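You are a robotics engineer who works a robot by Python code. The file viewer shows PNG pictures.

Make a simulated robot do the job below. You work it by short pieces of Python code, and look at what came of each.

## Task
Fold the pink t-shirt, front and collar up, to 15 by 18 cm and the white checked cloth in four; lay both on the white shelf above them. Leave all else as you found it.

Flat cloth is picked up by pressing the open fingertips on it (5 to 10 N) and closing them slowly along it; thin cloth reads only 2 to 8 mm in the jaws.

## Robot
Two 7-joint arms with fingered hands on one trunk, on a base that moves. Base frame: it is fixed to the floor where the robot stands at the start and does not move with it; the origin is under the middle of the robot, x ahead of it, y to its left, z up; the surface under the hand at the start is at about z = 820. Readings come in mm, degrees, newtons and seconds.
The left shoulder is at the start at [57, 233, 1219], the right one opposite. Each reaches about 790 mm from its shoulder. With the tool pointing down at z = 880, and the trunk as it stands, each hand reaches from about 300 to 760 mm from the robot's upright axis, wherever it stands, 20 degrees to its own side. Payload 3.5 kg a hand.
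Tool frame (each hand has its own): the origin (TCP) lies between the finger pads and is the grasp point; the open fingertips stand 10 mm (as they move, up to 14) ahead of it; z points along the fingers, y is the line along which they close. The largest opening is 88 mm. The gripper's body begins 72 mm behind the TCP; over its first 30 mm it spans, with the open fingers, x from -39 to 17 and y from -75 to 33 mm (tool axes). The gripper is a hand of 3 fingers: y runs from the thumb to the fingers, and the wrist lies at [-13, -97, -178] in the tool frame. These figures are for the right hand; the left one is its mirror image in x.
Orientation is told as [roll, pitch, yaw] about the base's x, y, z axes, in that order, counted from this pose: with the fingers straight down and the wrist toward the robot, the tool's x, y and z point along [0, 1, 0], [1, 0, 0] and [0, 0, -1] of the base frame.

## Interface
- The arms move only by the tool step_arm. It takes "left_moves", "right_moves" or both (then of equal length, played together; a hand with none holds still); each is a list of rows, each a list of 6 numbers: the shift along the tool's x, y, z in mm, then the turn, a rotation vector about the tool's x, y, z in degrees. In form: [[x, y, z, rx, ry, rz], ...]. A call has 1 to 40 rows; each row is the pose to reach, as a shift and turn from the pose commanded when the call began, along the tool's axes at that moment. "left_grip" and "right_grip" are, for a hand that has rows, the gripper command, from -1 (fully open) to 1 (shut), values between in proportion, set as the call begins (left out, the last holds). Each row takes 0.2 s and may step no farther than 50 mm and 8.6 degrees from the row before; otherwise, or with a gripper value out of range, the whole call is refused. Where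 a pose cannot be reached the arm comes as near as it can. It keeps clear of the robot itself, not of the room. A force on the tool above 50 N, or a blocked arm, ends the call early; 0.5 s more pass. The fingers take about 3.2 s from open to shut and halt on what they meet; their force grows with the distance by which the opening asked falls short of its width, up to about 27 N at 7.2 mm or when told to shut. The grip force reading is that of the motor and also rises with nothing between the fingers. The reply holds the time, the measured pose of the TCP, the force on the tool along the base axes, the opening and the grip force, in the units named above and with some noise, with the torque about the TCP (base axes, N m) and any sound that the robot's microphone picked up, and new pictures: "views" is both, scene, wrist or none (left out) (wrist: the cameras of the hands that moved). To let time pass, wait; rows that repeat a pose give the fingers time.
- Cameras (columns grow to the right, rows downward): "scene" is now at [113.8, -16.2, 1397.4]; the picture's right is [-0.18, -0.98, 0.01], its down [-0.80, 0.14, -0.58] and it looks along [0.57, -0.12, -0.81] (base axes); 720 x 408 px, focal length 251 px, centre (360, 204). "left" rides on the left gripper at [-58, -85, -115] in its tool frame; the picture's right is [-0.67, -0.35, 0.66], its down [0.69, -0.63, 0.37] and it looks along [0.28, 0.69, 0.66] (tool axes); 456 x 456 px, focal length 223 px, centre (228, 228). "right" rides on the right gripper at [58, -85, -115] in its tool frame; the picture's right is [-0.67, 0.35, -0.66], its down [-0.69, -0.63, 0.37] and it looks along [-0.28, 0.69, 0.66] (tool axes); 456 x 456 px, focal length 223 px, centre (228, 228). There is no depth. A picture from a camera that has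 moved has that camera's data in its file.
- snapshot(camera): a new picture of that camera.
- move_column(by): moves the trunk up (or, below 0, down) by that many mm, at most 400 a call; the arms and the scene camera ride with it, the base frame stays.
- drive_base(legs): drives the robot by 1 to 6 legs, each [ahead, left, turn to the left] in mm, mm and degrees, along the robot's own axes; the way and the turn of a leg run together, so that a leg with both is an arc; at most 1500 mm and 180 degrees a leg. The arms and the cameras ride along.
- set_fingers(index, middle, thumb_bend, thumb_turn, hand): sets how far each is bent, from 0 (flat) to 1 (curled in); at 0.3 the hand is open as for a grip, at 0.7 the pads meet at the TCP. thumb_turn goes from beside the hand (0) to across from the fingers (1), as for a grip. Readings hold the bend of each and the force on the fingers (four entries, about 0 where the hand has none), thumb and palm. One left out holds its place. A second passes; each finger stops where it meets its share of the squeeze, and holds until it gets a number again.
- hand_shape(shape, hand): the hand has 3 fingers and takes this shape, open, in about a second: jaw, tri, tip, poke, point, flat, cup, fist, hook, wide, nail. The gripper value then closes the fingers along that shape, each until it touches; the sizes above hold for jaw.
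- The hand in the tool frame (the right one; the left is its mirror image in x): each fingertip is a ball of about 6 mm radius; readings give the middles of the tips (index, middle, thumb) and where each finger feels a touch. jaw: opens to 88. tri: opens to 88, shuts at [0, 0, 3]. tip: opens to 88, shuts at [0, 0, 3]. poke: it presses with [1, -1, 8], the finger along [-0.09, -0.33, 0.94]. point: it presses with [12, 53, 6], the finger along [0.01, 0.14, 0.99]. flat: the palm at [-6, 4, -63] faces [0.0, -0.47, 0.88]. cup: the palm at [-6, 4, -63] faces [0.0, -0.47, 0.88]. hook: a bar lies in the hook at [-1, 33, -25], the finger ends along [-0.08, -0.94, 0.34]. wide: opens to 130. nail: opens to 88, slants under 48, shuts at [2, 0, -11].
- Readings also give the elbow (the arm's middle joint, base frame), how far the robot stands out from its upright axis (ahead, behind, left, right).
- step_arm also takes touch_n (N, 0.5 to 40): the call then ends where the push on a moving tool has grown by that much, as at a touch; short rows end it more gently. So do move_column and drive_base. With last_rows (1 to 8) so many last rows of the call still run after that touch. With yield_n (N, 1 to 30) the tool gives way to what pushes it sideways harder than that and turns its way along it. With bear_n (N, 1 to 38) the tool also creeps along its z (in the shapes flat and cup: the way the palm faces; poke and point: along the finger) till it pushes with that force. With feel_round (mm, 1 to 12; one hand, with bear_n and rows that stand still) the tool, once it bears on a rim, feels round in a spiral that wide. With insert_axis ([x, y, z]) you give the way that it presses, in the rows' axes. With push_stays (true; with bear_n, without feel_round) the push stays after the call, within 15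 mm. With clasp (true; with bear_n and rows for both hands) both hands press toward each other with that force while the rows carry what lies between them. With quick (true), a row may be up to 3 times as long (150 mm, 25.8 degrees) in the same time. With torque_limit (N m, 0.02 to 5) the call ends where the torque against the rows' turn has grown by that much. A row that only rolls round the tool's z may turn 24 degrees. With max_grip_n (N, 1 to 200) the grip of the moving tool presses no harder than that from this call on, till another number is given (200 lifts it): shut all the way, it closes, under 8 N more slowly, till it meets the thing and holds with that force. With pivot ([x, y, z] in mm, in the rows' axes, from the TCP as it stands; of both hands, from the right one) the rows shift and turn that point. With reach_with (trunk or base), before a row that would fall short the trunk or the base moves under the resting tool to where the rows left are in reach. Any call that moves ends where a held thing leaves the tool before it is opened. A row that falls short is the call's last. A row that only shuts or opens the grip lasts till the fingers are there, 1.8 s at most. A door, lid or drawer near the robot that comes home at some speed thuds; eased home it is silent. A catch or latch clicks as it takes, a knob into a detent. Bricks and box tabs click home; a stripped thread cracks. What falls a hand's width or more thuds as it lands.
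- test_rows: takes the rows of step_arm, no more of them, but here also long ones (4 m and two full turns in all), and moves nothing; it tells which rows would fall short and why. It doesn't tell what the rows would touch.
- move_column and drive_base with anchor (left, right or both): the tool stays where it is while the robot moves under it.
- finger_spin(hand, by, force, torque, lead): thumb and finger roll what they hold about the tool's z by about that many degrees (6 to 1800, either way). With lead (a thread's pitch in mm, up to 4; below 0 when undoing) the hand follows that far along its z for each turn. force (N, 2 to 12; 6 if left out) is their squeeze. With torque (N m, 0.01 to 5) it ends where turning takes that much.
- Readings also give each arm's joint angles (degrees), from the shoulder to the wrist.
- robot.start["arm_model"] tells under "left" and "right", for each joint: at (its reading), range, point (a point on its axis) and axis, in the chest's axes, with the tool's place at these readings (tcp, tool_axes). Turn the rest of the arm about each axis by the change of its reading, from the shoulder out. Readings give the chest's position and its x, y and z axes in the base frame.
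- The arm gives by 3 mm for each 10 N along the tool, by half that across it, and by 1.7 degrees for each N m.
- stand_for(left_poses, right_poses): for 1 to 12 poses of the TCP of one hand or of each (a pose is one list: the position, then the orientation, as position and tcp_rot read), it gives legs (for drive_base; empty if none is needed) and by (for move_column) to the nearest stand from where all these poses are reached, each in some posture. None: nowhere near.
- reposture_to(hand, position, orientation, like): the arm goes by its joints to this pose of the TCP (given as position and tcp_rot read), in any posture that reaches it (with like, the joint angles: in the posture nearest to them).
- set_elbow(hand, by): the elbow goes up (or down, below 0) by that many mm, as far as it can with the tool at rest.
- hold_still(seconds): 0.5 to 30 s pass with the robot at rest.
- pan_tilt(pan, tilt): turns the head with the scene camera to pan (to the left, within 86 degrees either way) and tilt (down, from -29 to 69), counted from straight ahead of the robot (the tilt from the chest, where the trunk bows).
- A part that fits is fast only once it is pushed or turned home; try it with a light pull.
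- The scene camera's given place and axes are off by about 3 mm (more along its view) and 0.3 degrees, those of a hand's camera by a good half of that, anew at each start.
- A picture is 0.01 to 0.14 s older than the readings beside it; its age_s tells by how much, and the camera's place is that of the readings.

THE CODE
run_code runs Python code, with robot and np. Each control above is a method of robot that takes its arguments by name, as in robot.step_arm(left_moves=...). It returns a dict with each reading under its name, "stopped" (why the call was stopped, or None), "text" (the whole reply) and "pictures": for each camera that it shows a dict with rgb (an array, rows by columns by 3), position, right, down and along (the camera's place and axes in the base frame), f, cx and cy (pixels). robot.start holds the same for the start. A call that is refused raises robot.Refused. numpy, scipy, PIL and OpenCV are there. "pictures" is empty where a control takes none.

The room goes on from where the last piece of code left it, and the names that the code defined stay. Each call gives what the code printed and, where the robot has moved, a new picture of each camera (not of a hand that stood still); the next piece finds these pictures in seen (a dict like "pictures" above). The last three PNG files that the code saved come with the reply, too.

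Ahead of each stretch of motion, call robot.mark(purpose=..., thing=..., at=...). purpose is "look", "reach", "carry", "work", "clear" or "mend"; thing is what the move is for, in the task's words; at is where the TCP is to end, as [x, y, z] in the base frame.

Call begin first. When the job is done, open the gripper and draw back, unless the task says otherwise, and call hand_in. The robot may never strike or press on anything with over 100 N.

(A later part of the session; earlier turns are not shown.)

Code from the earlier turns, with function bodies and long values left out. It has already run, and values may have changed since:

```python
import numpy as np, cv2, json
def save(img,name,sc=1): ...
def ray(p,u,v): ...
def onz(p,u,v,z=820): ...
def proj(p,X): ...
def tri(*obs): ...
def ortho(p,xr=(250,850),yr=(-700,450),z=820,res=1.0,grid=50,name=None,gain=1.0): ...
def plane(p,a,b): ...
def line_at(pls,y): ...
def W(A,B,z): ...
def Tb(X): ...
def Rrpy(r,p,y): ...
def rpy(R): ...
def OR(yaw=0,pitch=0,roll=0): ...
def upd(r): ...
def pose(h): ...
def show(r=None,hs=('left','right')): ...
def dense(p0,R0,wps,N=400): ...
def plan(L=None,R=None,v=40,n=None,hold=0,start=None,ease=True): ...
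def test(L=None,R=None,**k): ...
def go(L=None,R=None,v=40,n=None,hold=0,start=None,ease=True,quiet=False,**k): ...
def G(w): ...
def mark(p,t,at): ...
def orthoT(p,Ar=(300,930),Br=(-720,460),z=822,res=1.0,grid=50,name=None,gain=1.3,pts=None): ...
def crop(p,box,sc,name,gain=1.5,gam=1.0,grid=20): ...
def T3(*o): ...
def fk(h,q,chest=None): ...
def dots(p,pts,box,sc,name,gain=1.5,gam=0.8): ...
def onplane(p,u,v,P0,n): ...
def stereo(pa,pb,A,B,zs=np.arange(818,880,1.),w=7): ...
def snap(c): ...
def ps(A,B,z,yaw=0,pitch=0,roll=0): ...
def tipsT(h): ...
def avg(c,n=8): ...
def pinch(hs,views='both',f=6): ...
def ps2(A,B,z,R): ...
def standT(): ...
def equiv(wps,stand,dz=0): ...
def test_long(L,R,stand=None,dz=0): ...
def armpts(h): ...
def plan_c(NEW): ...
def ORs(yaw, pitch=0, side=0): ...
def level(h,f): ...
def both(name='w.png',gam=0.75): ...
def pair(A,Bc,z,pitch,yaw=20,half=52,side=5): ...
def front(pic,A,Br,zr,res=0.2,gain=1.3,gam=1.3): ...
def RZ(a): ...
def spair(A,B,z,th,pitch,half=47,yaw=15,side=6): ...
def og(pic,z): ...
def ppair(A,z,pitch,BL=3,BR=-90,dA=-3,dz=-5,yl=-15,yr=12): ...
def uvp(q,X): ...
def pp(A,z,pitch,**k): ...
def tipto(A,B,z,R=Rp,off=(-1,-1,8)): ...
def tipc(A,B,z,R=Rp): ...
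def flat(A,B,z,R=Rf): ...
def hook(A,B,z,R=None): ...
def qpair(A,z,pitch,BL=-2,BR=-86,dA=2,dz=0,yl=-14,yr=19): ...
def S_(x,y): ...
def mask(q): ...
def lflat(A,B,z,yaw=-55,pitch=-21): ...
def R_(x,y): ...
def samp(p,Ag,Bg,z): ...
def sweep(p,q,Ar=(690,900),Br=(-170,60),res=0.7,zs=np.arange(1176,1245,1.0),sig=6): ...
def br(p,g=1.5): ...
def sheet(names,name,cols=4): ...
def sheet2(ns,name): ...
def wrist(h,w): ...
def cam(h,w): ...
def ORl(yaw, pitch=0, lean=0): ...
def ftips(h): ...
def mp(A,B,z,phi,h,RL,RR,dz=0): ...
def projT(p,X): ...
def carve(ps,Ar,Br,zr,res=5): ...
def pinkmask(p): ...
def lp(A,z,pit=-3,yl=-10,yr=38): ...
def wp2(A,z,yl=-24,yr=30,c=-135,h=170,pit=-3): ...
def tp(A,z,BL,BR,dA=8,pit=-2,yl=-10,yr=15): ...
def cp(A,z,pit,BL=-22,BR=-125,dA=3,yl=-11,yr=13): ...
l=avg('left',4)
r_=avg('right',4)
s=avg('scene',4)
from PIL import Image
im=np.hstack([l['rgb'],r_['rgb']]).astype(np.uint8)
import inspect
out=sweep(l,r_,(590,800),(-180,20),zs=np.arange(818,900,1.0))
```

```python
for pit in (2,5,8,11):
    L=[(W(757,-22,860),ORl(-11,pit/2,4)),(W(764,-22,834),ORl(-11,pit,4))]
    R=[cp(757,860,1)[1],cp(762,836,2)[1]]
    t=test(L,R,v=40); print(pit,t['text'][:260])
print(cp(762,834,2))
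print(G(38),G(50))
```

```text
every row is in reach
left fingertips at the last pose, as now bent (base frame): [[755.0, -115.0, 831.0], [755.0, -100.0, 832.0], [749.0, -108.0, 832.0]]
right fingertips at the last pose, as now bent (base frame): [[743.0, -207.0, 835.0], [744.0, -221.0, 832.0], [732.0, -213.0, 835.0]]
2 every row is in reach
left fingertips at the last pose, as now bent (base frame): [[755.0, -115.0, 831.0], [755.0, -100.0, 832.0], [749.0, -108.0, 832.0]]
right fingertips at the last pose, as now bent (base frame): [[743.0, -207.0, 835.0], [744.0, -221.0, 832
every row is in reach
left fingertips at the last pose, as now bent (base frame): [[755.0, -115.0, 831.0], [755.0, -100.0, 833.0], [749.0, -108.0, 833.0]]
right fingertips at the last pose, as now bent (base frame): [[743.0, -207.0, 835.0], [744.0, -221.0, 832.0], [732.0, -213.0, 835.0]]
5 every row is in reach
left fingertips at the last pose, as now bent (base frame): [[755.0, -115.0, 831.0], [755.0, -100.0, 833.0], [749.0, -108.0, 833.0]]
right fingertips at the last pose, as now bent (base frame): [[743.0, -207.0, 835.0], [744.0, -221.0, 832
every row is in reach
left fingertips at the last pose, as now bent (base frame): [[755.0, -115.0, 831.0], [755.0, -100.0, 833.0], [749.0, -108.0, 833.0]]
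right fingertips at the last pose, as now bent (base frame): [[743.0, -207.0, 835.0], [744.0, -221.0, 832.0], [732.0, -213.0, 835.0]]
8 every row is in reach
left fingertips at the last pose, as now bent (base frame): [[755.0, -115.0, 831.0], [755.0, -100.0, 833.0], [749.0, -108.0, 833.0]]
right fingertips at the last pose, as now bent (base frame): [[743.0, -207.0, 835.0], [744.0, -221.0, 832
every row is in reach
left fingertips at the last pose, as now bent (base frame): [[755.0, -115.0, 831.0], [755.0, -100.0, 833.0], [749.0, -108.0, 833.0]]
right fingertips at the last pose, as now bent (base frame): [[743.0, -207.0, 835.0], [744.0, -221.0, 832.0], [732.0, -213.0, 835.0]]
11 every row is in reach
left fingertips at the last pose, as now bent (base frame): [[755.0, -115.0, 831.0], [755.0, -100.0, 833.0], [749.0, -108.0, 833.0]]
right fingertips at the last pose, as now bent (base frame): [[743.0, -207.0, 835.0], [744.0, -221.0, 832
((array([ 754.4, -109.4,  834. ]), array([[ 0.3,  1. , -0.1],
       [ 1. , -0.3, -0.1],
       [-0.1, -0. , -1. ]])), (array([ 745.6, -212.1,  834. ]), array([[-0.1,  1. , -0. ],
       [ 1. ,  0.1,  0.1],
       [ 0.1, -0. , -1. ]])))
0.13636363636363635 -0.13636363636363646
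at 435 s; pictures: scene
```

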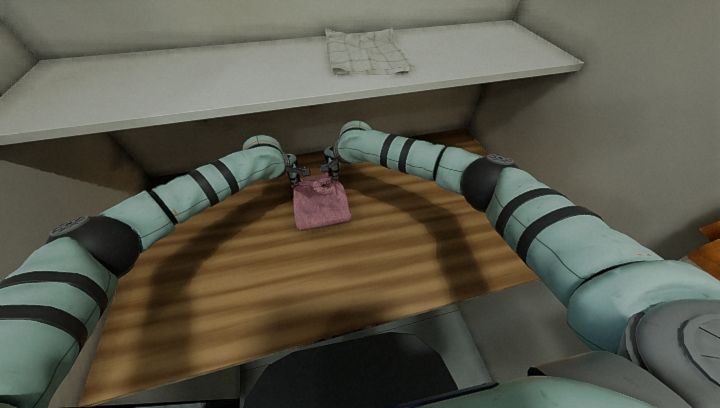

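```python
mark('mend','pink t-shirt',W(764,-22,842))
L=[(W(755,-22,862),ORl(-11,4,4)),(W(762,-22,841),ORl(-11,8,4))]
R=[cp(755,862,1)[1],cp(760,842,2)[1]]
r=go(L,R,v=45)
r=go([(W(765,-22,846),ORl(-11,8,4))],None,n=6,left_grip=G(44))
show(); print(tipsT('left'))
l=avg('left',4); r_=avg('right',4)
crop(l,(180,120,400,340),5,'a.png',gain=2.0,gam=0.8)
crop(r_,(20,90,240,310),5,'b.png',gain=2.0,gam=0.8)
```

```text
t 436.2 stopped: None
left T [762.4 -22.8 841.5] rpy [ -4.    7.8 -11.1] F [-0.2, 1.4, 3.0] w 0.0 gf 20.3 ff [0.1, 0.0, 0.0, 0.1, 0.0, 0.0] elb [ 468.6  178.  1109. ] q [ 67.  19. -64.  45.  68. -59.  54.]
right T [ 763.9 -125.   842.8] rpy [ 6.1  2.  12.8] F [-1.5, -1.0, -0.2] w 0.0 gf 19.5 ff [0.0, 0.1, 0.0, 0.0, 0.0, 0.0] elb [ 433.  -297.2 1110. ] q [ 69.  14. -66.  38.  71. -46.  39.]
t 438.3 stopped: None
left T [764.8 -21.3 844.9] rpy [ -4.    7.8 -11.1] F [-2.1, 0.7, 0.0] w 44.2 gf 0.1 ff [0.0, 0.0, 0.0, 0.0, 0.1, 0.0] elb [ 469.6  178.2 1110.9] q [ 67.  19. -64.  45.  69. -59.  54.]
left T [764.8 -21.3 844.9] rpy [ -4.    7.8 -11.1] F [-2.1, 0.7, 0.0] w 44.2 gf 0.1 ff [0.0, 0.0, 0.0, 0.0, 0.1, 0.0] elb [ 469.6  178.2 1110.9] q [ 67.  19. -64.  45.  69. -59.  54.]
right T [ 764.2 -125.1  842.5] rpy [ 6.   2.  12.8] F [-1.4, -0.9, 0.0] w 0.0 gf 20.1 ff [0.1, 0.0, 0.0, 0.0, 0.0, 0.1] elb [ 433.  -297.2 1110. ] q [ 69.  14. -66.  38.  71. -46.  39.]
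[[790.4 -31.8 837.8]
 [793.4 -17.5 837.6]
 [735.8 -15.6 847.3]]
at 438 s; pictures: scene, right, left, a.png, b.png
```

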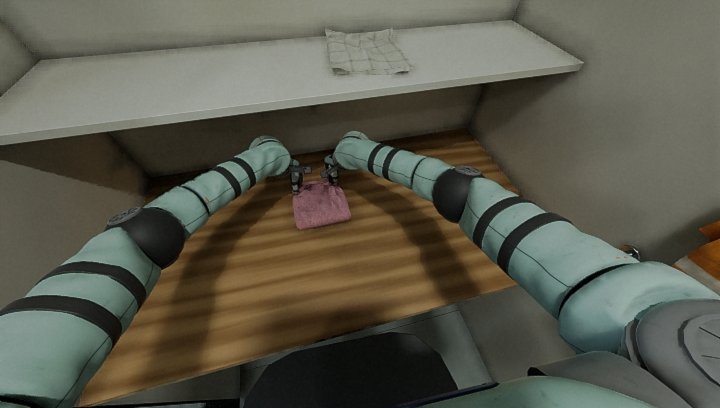

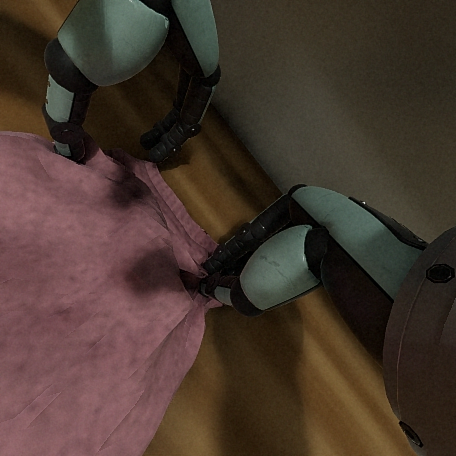

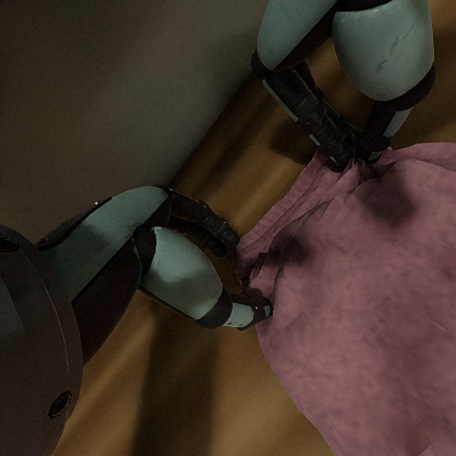

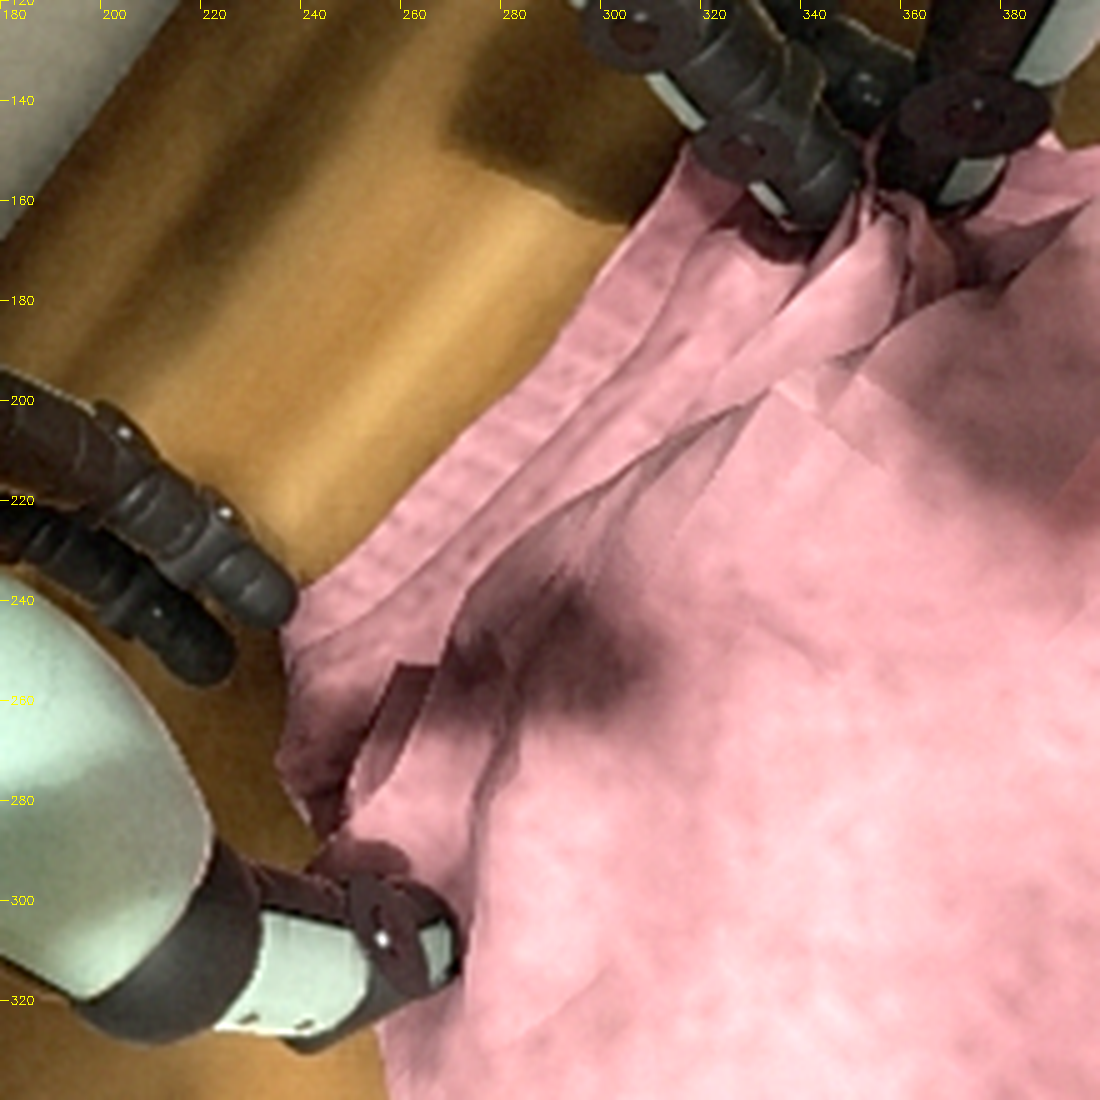

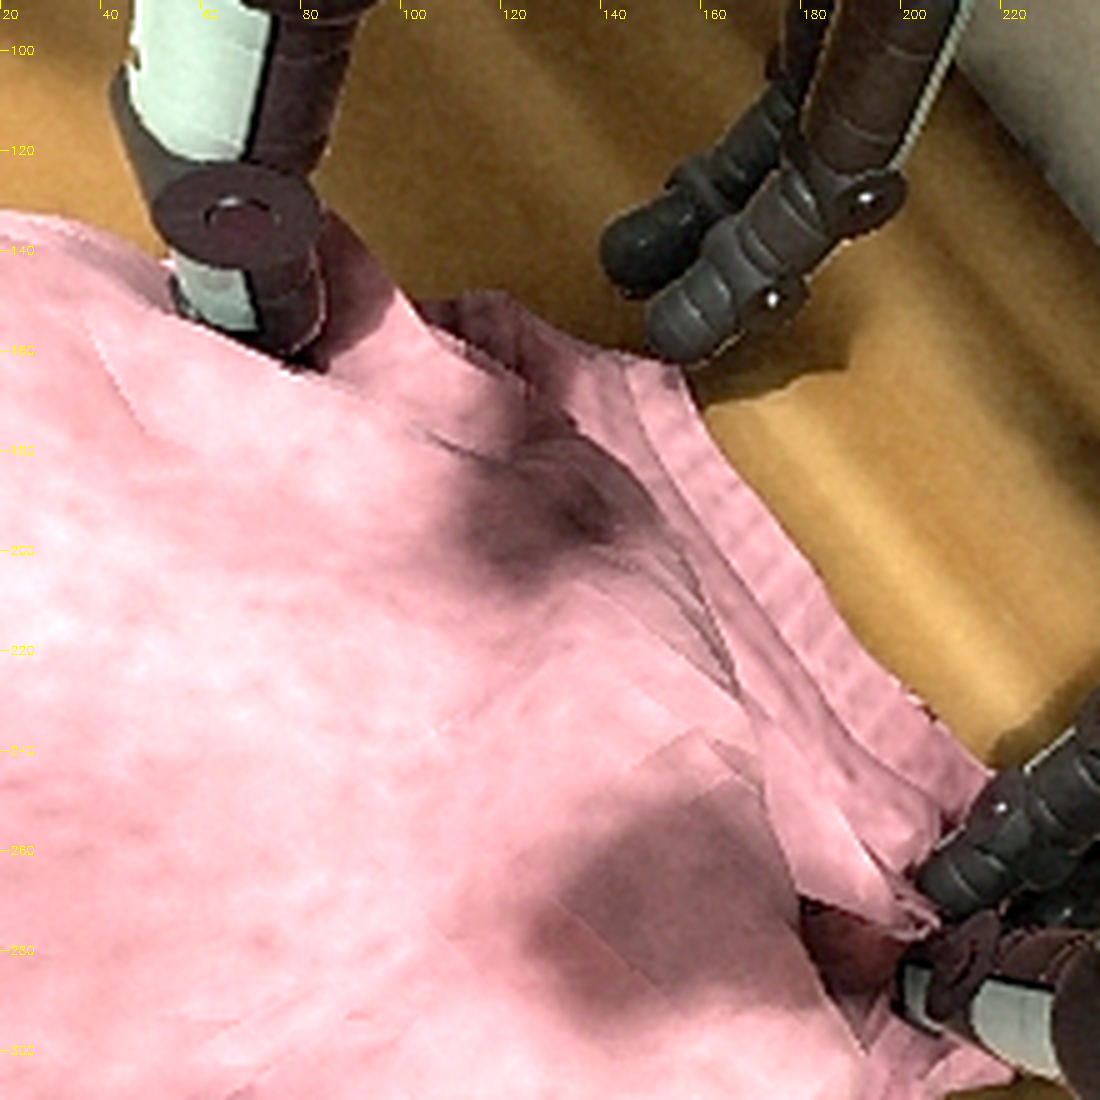

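```python
print('collar tip',T3((l,237,242),(r_,156,163)))
print('seam',T3((l,237,251),(r_,143,161)))
print('shoulder corner',T3((l,235,273),(r_,119,148)))
print('shoulder side',T3((l,244,286),(r_,102,150)))
print('hem corner',T3((l,242,293),(r_,86,131)))
print('flap',T3((l,259,253),(r_,134,175)))
a=orthoT(l,(700,810),(-150,20),z=828,res=0.2,grid=10,gain=2.2,name='a.png')
b=orthoT(r_,(700,810),(-150,20),z=828,res=0.2,grid=10,gain=2.2,name='b.png')
```

```text
collar tip (array([794.7, -32.3, 826.9]), [1.9, 1.9])
seam (array([789.5, -26. , 824.2]), [0.6, 0.6])
shoulder corner (array([773.5, -15. , 832. ]), [1.0, 1.0])
shoulder side (array([760.1, -14.5, 834.1]), [1.2, 1.2])
hem corner (array([743.9, -18.8, 860.4]), [0.3, 0.3])
flap (array([766.7, -38.9, 835. ]), [0.7, 0.7])
at 438 s; pictures: a.png, b.png
```

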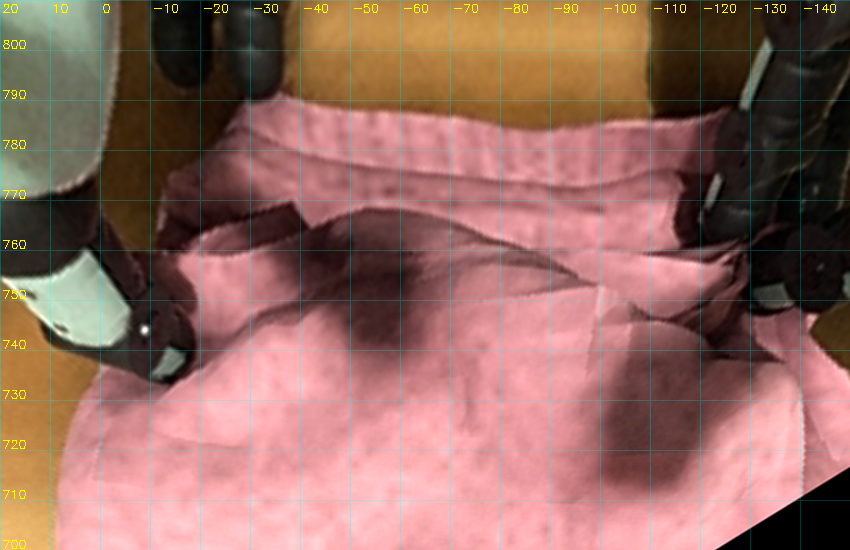

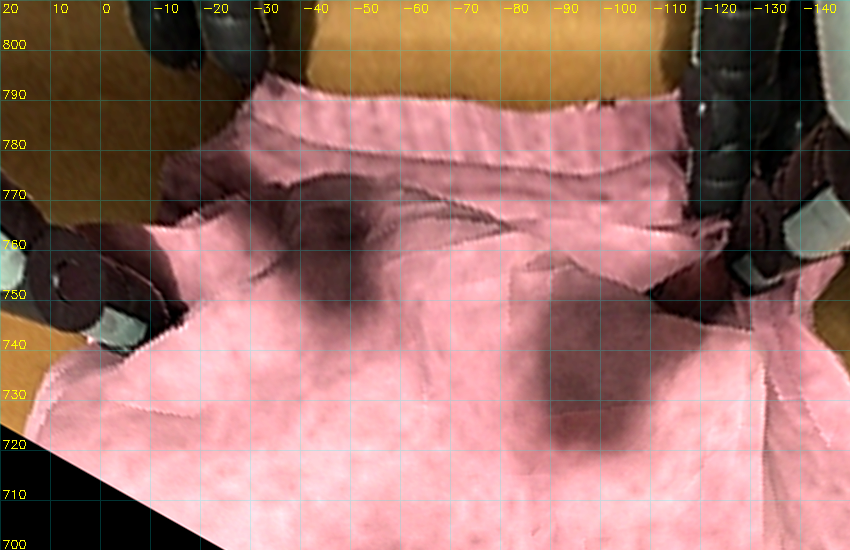

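```python
r=go([(W(766,-27,843),ORl(-11,7,2)),(W(765,-28,835),ORl(-11,7,2))],None,n=5,left_grip=G(33))
print(tipsT('left'))
r=robot.step_arm(left_moves=[[0,0,0,0,0,0]]*5,bear_n=7); upd(r); show(); print(tipsT('left')); print(r['text'][:900])
l=avg('left',4); r_=avg('right',4)
crop(l,(180,120,400,340),5,'a.png',gain=2.0,gam=0.8)
crop(r_,(20,90,240,310),5,'b.png',gain=2.0,gam=0.8)
```

```text
t 439.8 stopped: None
left T [765.8 -28.5 835.5] rpy [ -2.2   7.3 -10.8] F [-0.2, 0.7, 2.1] w 32.2 gf 0.1 ff [0.1, 0.1, 0.0, 0.1, 0.0, 0.0] elb [ 467.5  161.8 1109. ] q [ 68.  16. -65.  41.  67. -58.  54.]
[[786.5 -37.4 829.9]
 [788.2 -23.4 828.6]
 [743.2 -24.1 836.3]]
left T [765.2 -28.2 834.1] rpy [ -2.2   7.2 -10.8] F [-0.3, 0.2, 7.1] w 30.6 gf 0.1 ff [0.0, 0.1, 0.0, 0.0, 0.1, 0.0] elb [ 467.6  160.9 1109. ] q [ 68.  16. -65.  40.  66. -57.  54.]
right T [ 763.6 -125.2  842.8] rpy [ 6.   2.  12.8] F [-1.3, -0.9, -0.1] w 0.0 gf 19.6 ff [0.0, 0.0, 0.0, 0.1, 0.0, 0.1] elb [ 433.  -297.2 1110. ] q [ 69.  14. -66.  38.  71. -46.  39.]
[[785.4 -37.  827.3]
 [787.6 -23.2 827.3]
 [742.5 -24.3 834.7]]
time_s: 441.0
left_position: [756.9, -116.0, 834.1]
left_tcp_rot: [-2.2, 7.2, -17.4]
left_contact_force: [-0.3, 0.2, 7.1]
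left_mean force: [0.11, 0.08, 4.98]
left_wrist_torque: [-0.02, 0.0, -0.08]
left_width: 30.6
left_grasp_force: 0.1
left_shape: jaw
left_bend: [0.55, 0.55, 0.57, 1.0]
left_finger forces: [0.0, 0.1, 0.0, 0.0, 0.1, 0.0]
left_fingertips: [[-4.7, 22.2, 4.2], [9.3, 21.7, 3.8], [-0.3, -22.9, 2.3]]
left_joint angles: [67.6, 15.9, -64.6, 40.3, 66.5, -57.2, 53.6]
left_elbow: [483.0, 106.1, 1109.0]
right_position: [744.2, -212.1, 842.8]
right_tcp_rot: [6.0, 2.0, 6.2]
right_contact_force: [-1.3, -0.9, -0.1]
right_mean force: [-1.37, -0.83, -0.05]
right_wrist_torque: [0.3, -0.23, 0.01]
right_width: 0.0
right_grasp_force: 19.6
right_shape: jaw
right_bend: [0.72, 0.72, 0.61, 1.0]
right_finger forces: [0.0, 0.0, 0.0, 0.1, 0.0, 0.1]
right_fingertips: [[4.8, -2.5, 2.0], [-8.7, -2.8, 2.8
at 441 s; pictures: scene, left, a.png, b.png
```

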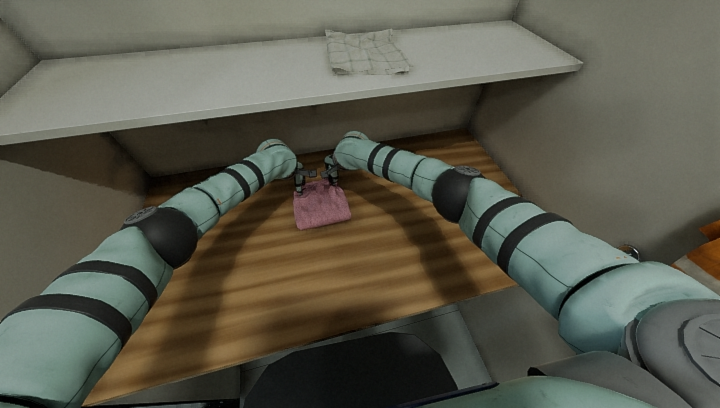

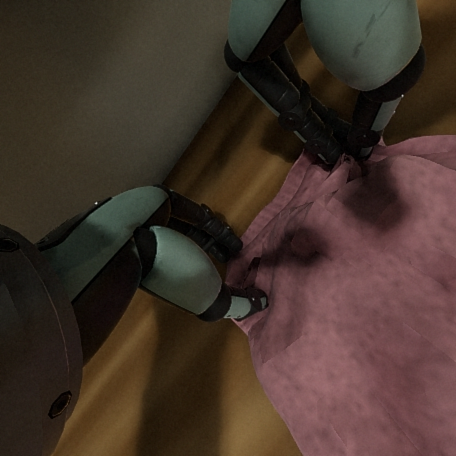

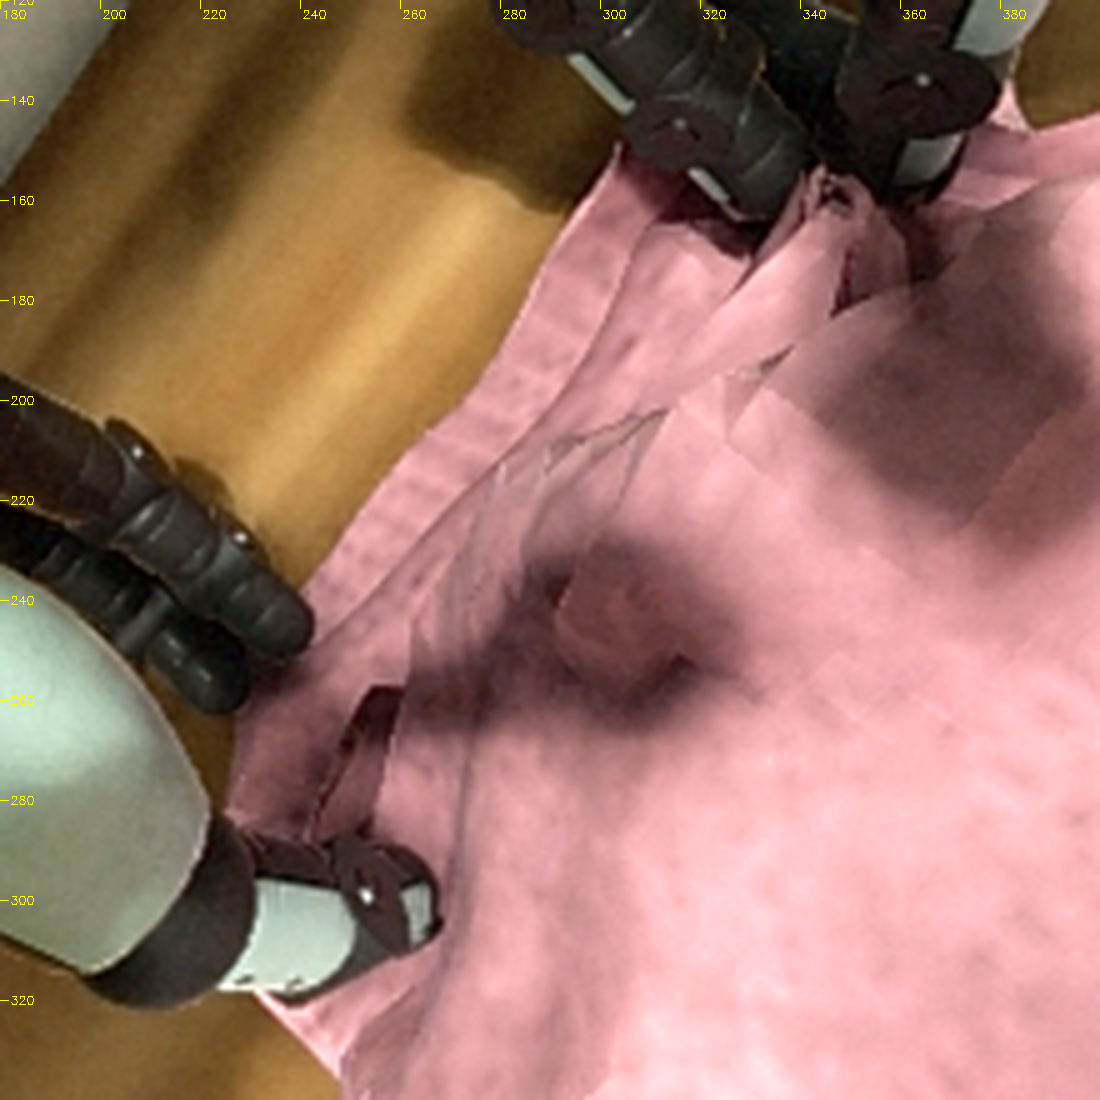

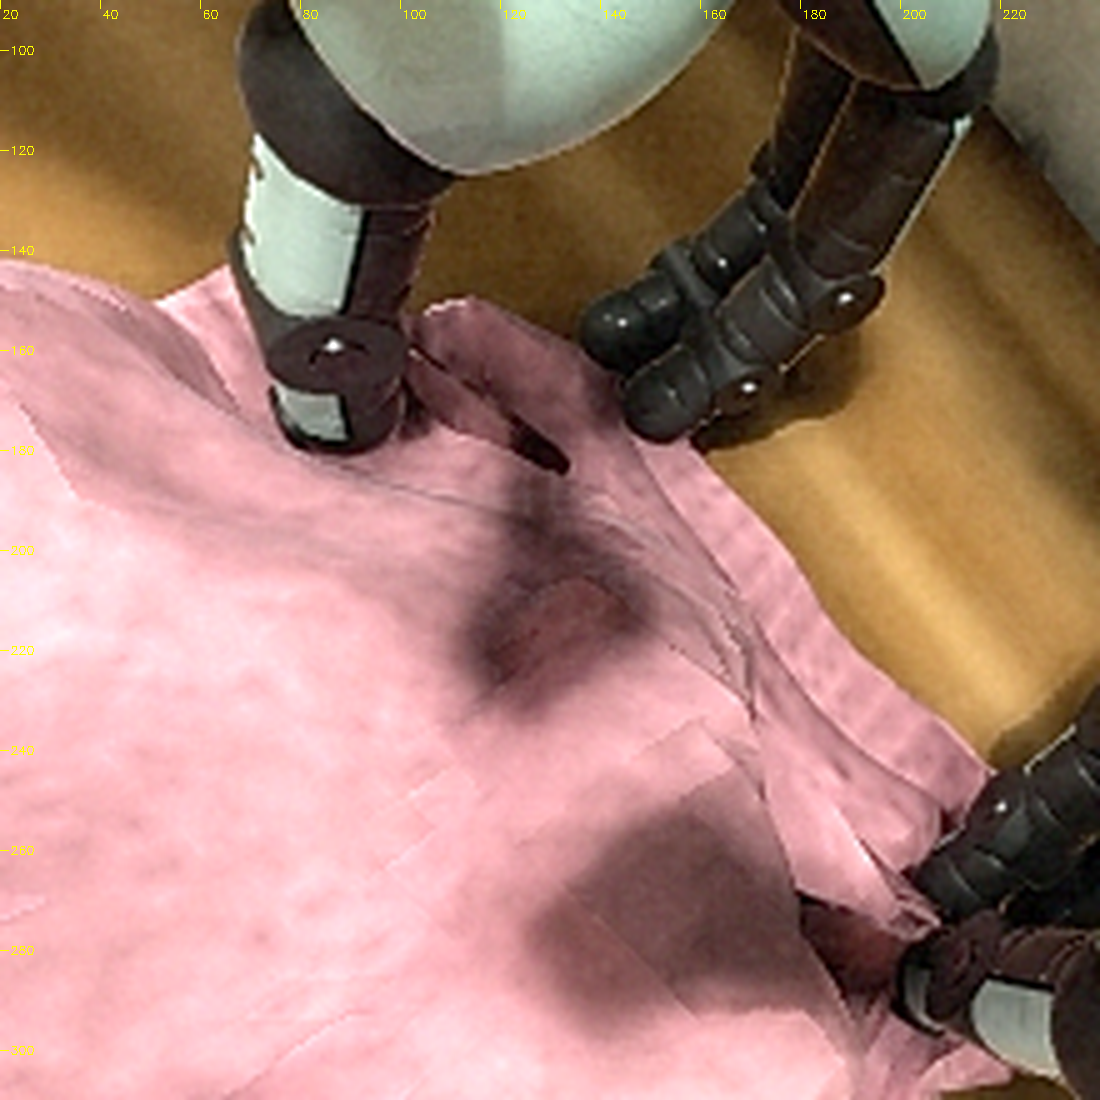

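```python
r=go([(W(765.5,-28,831),ORl(-11,3.5,2))],None,n=3,hold=2,bear_n=8)
print(tipsT('left'))
```

```text
t 442.5 stopped: None
left T [764.1 -27.9 833.6] rpy [ -1.8   3.7 -11.2] F [-2.8, -0.7, 9.4] w 31.1 gf 5.4 ff [0.0, 0.0, 0.0, 0.0, 0.0, 0.1] elb [ 465.8  176.7 1103. ] q [ 66.  18. -66.  46.  61. -55.  59.]
[[780.2 -35.8 829. ]
 [786.4 -22.8 828.7]
 [742.8 -23.7 832.4]]
at 443 s; pictures: scene, left
```

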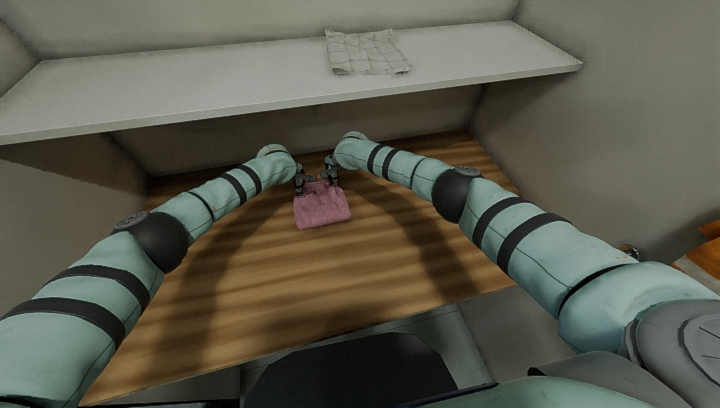

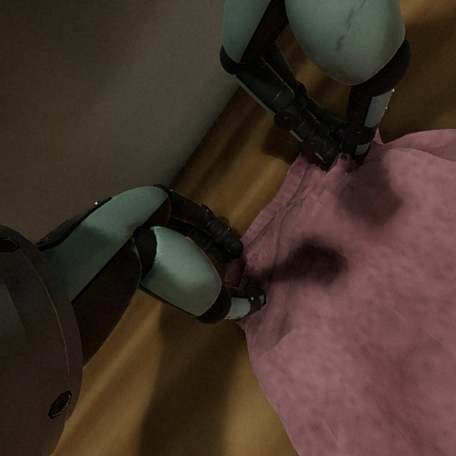

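```python
l=avg('left',4); r_=avg('right',4)
crop(r_,(40,110,200,230),6,'c.png',gain=2.0,gam=0.8)
r=robot.step_arm(left_moves=[[0,0,0,0,0,0]]*8,left_grip=1,bear_n=8); upd(r); show(); print(tipsT('left'))
l=avg('left',4); r_=avg('right',4)
crop(l,(180,120,400,340),5,'a.png',gain=2.0,gam=0.8)
crop(r_,(40,110,200,230),6,'b.png',gain=2.0,gam=0.8)
```

```text
left T [765.8 -28.  833.7] rpy [ -1.9   3.4 -11.2] F [-0.7, -1.0, 9.4] w 5.3 gf 19.8 ff [0.0, 0.0, 0.2, 0.1, 0.0, 0.0] elb [ 465.9  175.7 1103. ] q [ 66.  18. -66.  46.  60. -55.  59.]
right T [ 763.2 -124.4  842.6] rpy [ 6.   1.9 12.8] F [-1.2, -1.3, 0.3] w 0.0 gf 20.0 ff [0.0, 0.1, 0.1, 0.0, 0.0, 0.0] elb [ 432.9 -296.2 1110. ] q [ 69.  14. -66.  38.  71. -46.  39.]
[[770.8 -36.4 829.9]
 [775.3 -18.9 830. ]
 [761.8 -27.8 833.9]]
at 445 s; pictures: scene, left, c.png, a.png, b.png
```

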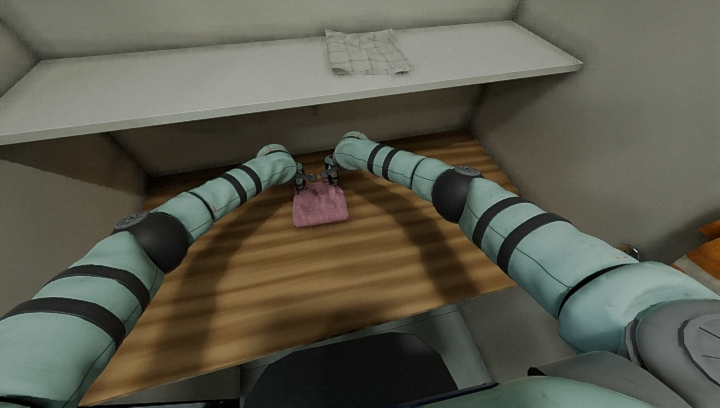

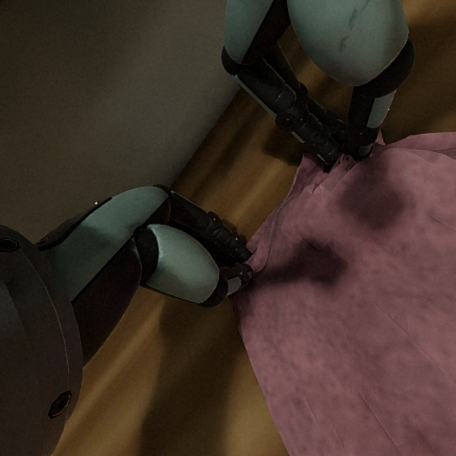

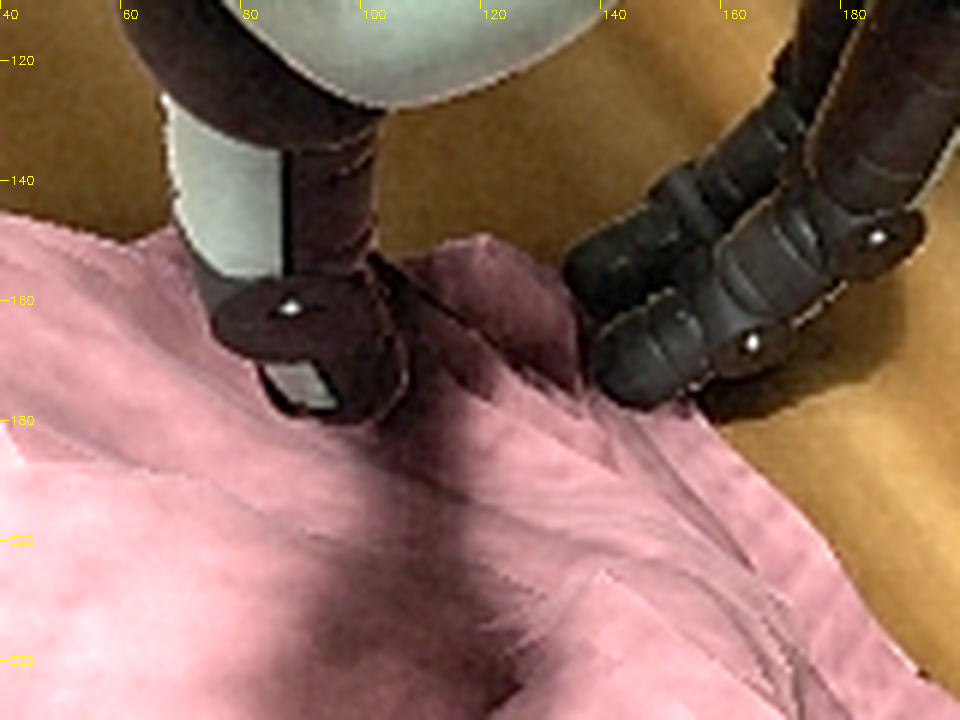

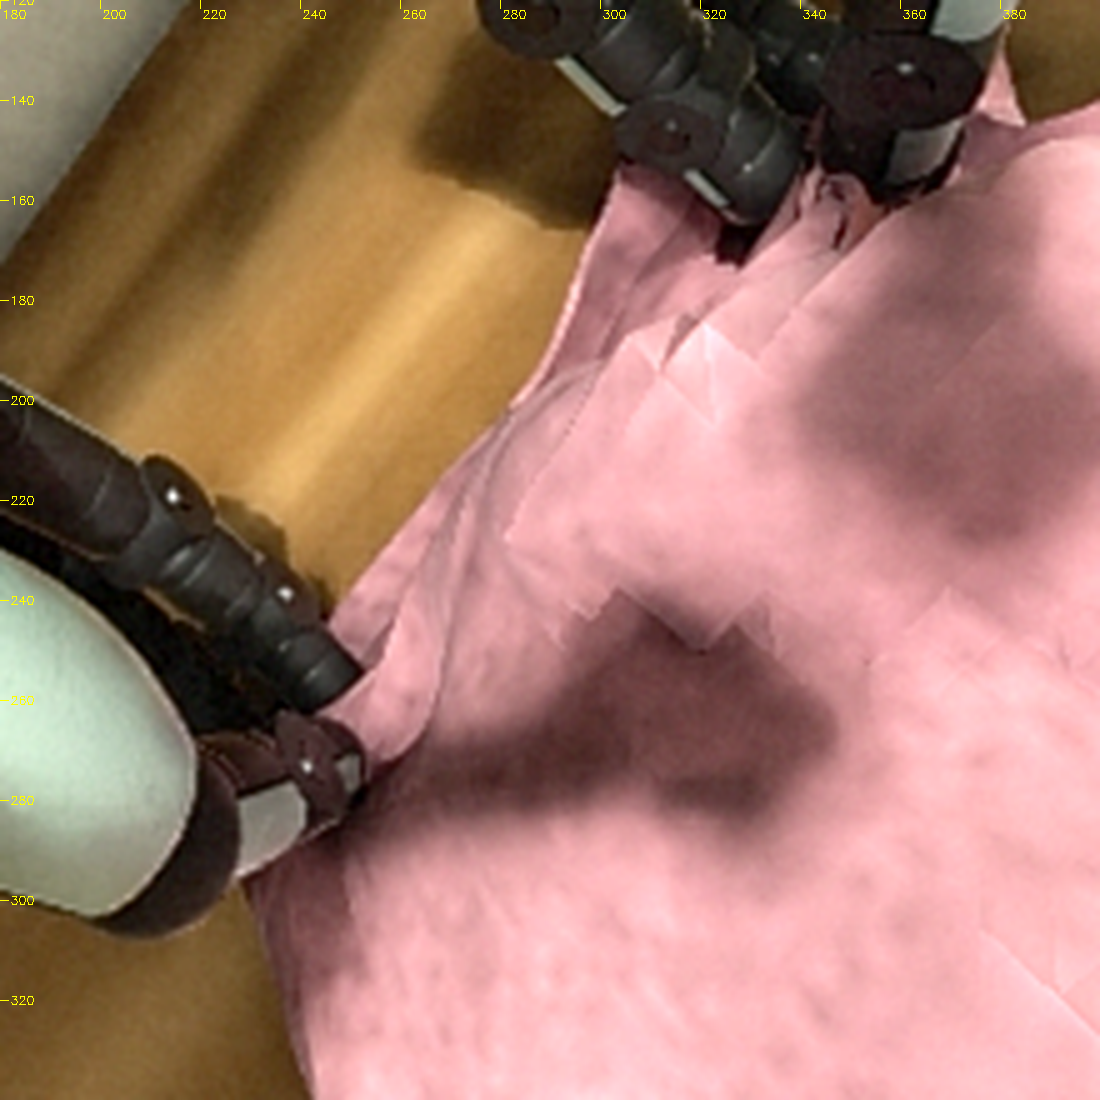

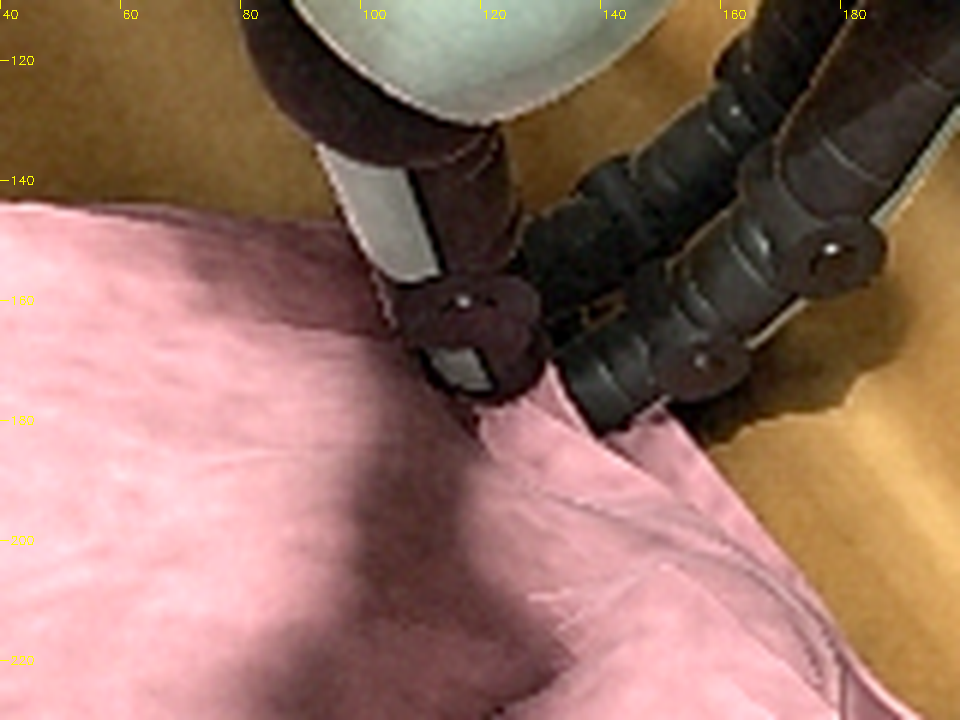

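```python
mark('carry','pink t-shirt',W(742,-40,1196))
def cp(A,z,pit,BL=-27,BR=-126,dA=0,yl=-11,yr=13):
    return (W(A,BL,z),ORl(yl,pit,3)),(W(A+dA,BR,z),ORl(yr,pit,-6))
P=[cp(760,858,2),cp(742,898,-2)]
r=go([p[0] for p in P],[p[1] for p in P],v=40)
print(tipsT('left'),tipsT('right'))
l=avg('left',4); r_=avg('right',4)
crop(l,(200,120,420,340),5,'a.png',gain=2.0,gam=0.8)
crop(r_,(30,110,250,330),5,'b.png',gain=2.0,gam=0.8)
```

```text
t 446.2 stopped: None
left T [741.2 -27.  895.1] rpy [ -3.   -2.  -10.7] F [0.0, 1.2, 0.9] w 5.1 gf 19.9 ff [0.0, 0.0, 0.1, 0.0, 0.1, 0.0] elb [ 465.7  238.1 1113.1] q [ 64.  30. -64.  74.  55. -67.  77.]
right T [ 742.  -127.1  897.9] rpy [ 6.  -1.8 13.2] F [-0.4, -0.4, -0.9] w 0.0 gf 20.0 ff [0.0, 0.1, 0.0, 0.0, 0.0, 0.0] elb [ 430.6 -362.9 1128. ] q [ 68.  27. -68.  65.  64. -54.  59.]
[[747.2 -35.3 893.1]
 [750.5 -20.1 893. ]
 [737.3 -26.9 894.9]] [[ 738.5 -122.8  896.3]
 [ 741.3 -135.8  894.1]
 [ 728.5 -130.3  895. ]]
at 446 s; pictures: scene, right, left, a.png, b.png
```

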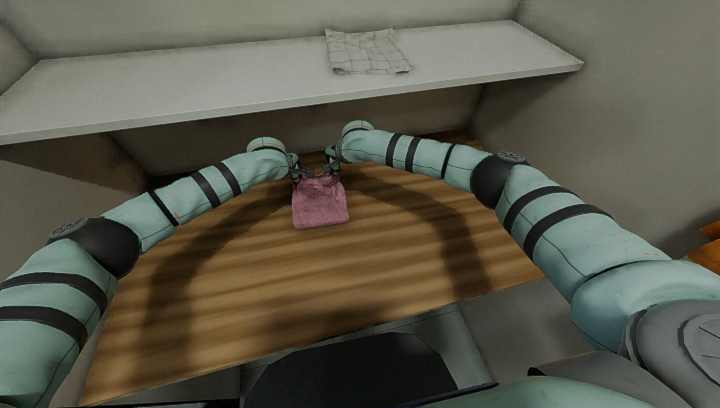

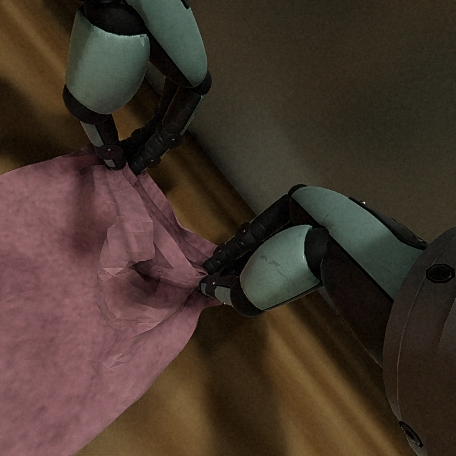

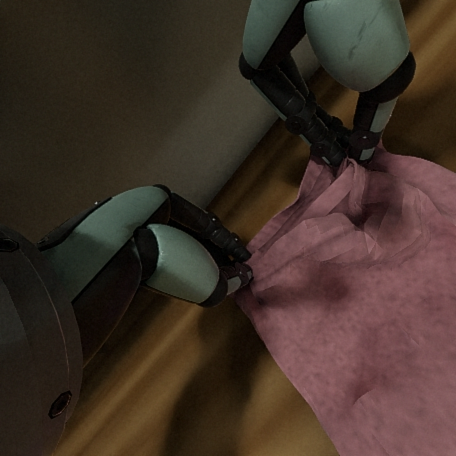

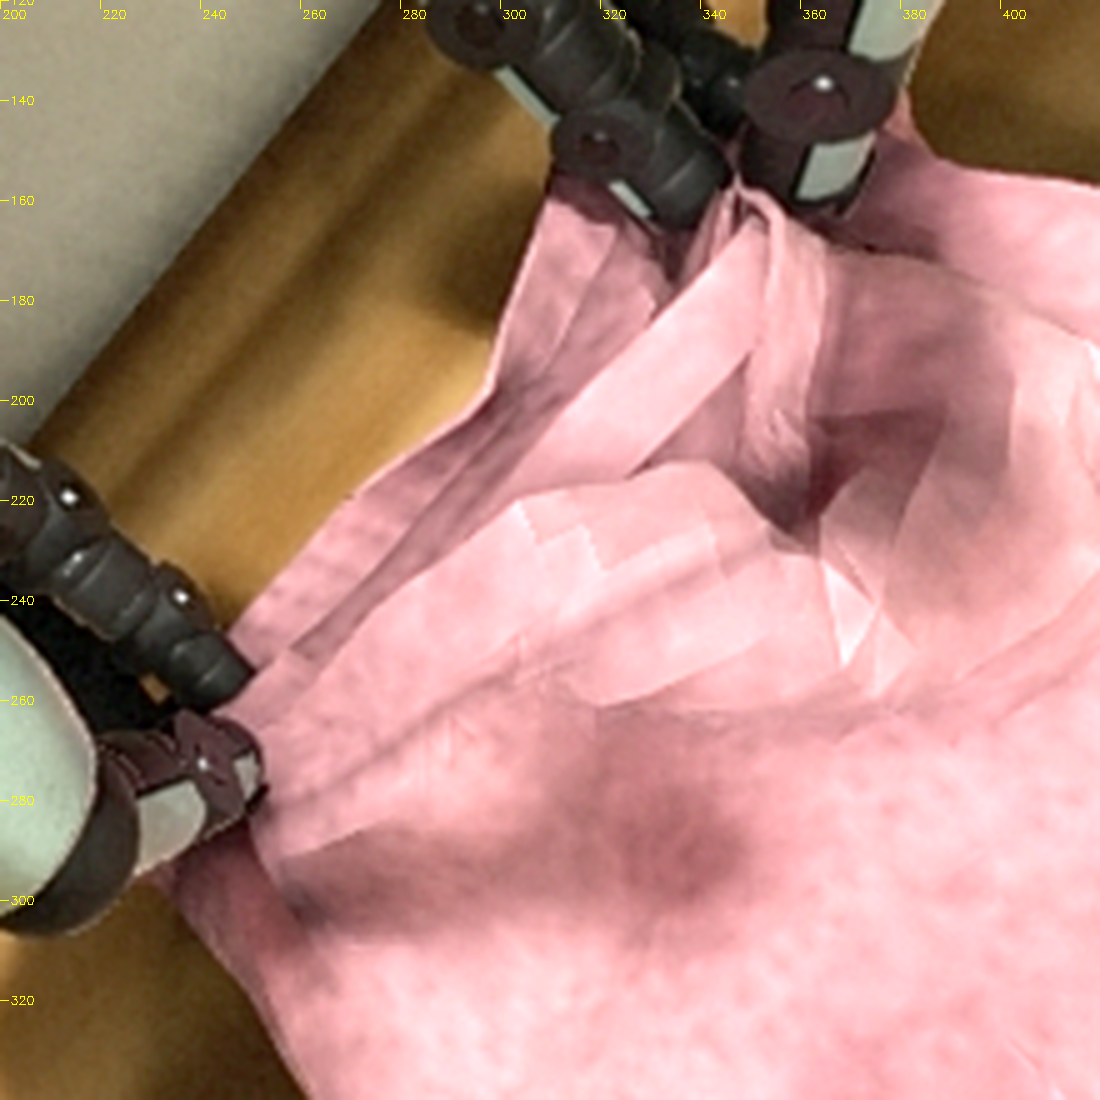

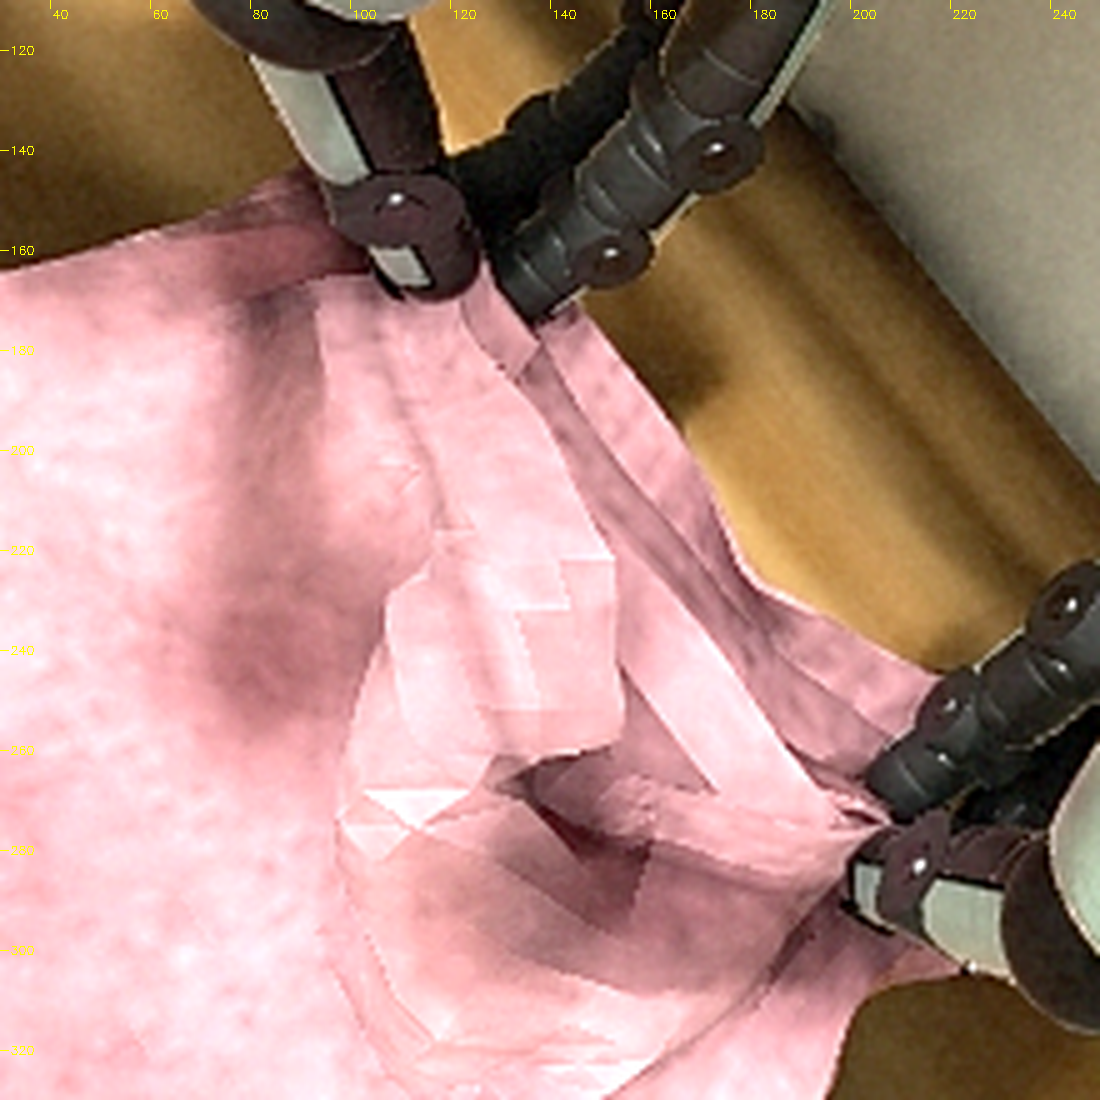

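```python
print(T3((l,245,247),(r_,146,171)))
print(T3((l,310,156),(r_,217,246)))
print(T3((l,299,197),(r_,180,226)))
print(T3((l,304,220),(r_,152,221)))
print(T3((l,341,213),(r_,154,257)))
print(T3((l,364,233),(r_,123,268)))
print(T3((l,369,253),(r_,102,268)))
print(standT())
kw=dict(BL=-22,BR=-130)
P=[cp(690,955,-8,**kw),cp(625,990,-14,**kw),cp(598,1060,-20,**kw)]
t=test([p[0] for p in P],[p[1] for p in P],v=40); print(t['text'][:300])
```

```text
(array([756.6, -40.5, 889.3]), [1.2, 1.2])
(array([ 751.1, -115.2,  902.7]), [0.4, 0.4])
(array([738.5, -89.2, 900.5]), [1.1, 1.1])
(array([721.4, -78.2, 904.9]), [1.3, 1.3])
(array([714.7, -94.6, 892.3]), [1.3, 1.3])
(array([695.3, -89.8, 896.6]), [1.0, 1.0])
(array([688.7, -83.4, 893.4]), [1.1, 1.1])
(np.float64(128.23056193389667), np.float64(-50.29486043441307), -4.1)
every row is in reach
left fingertips at the last pose, as now bent (base frame): [[597.0, -99.0, 1060.0], [602.0, -84.0, 1060.0], [588.0, -90.0, 1059.0]]
right fingertips at the last pose, as now bent (base frame): [[577.0, -192.0, 1057.0], [579.0, -206.0, 1055.0], [567.0, -198.0, 1053.0]]
every row is in reach
left fingertips at the last pose, as now bent (base frame): [[597.0, -99.0, 1060.0], [602.0, -84.0, 1060.0], [588.0, -90.0, 1059.0]]
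right fingertips at the last pose, as now bent (base frame): [[577.0, -192.0, 1057.0], [579.0, -206.0, 1055.0], [567.0, -198.0, 1053.0]]
at 446 s; pictures: scene
```

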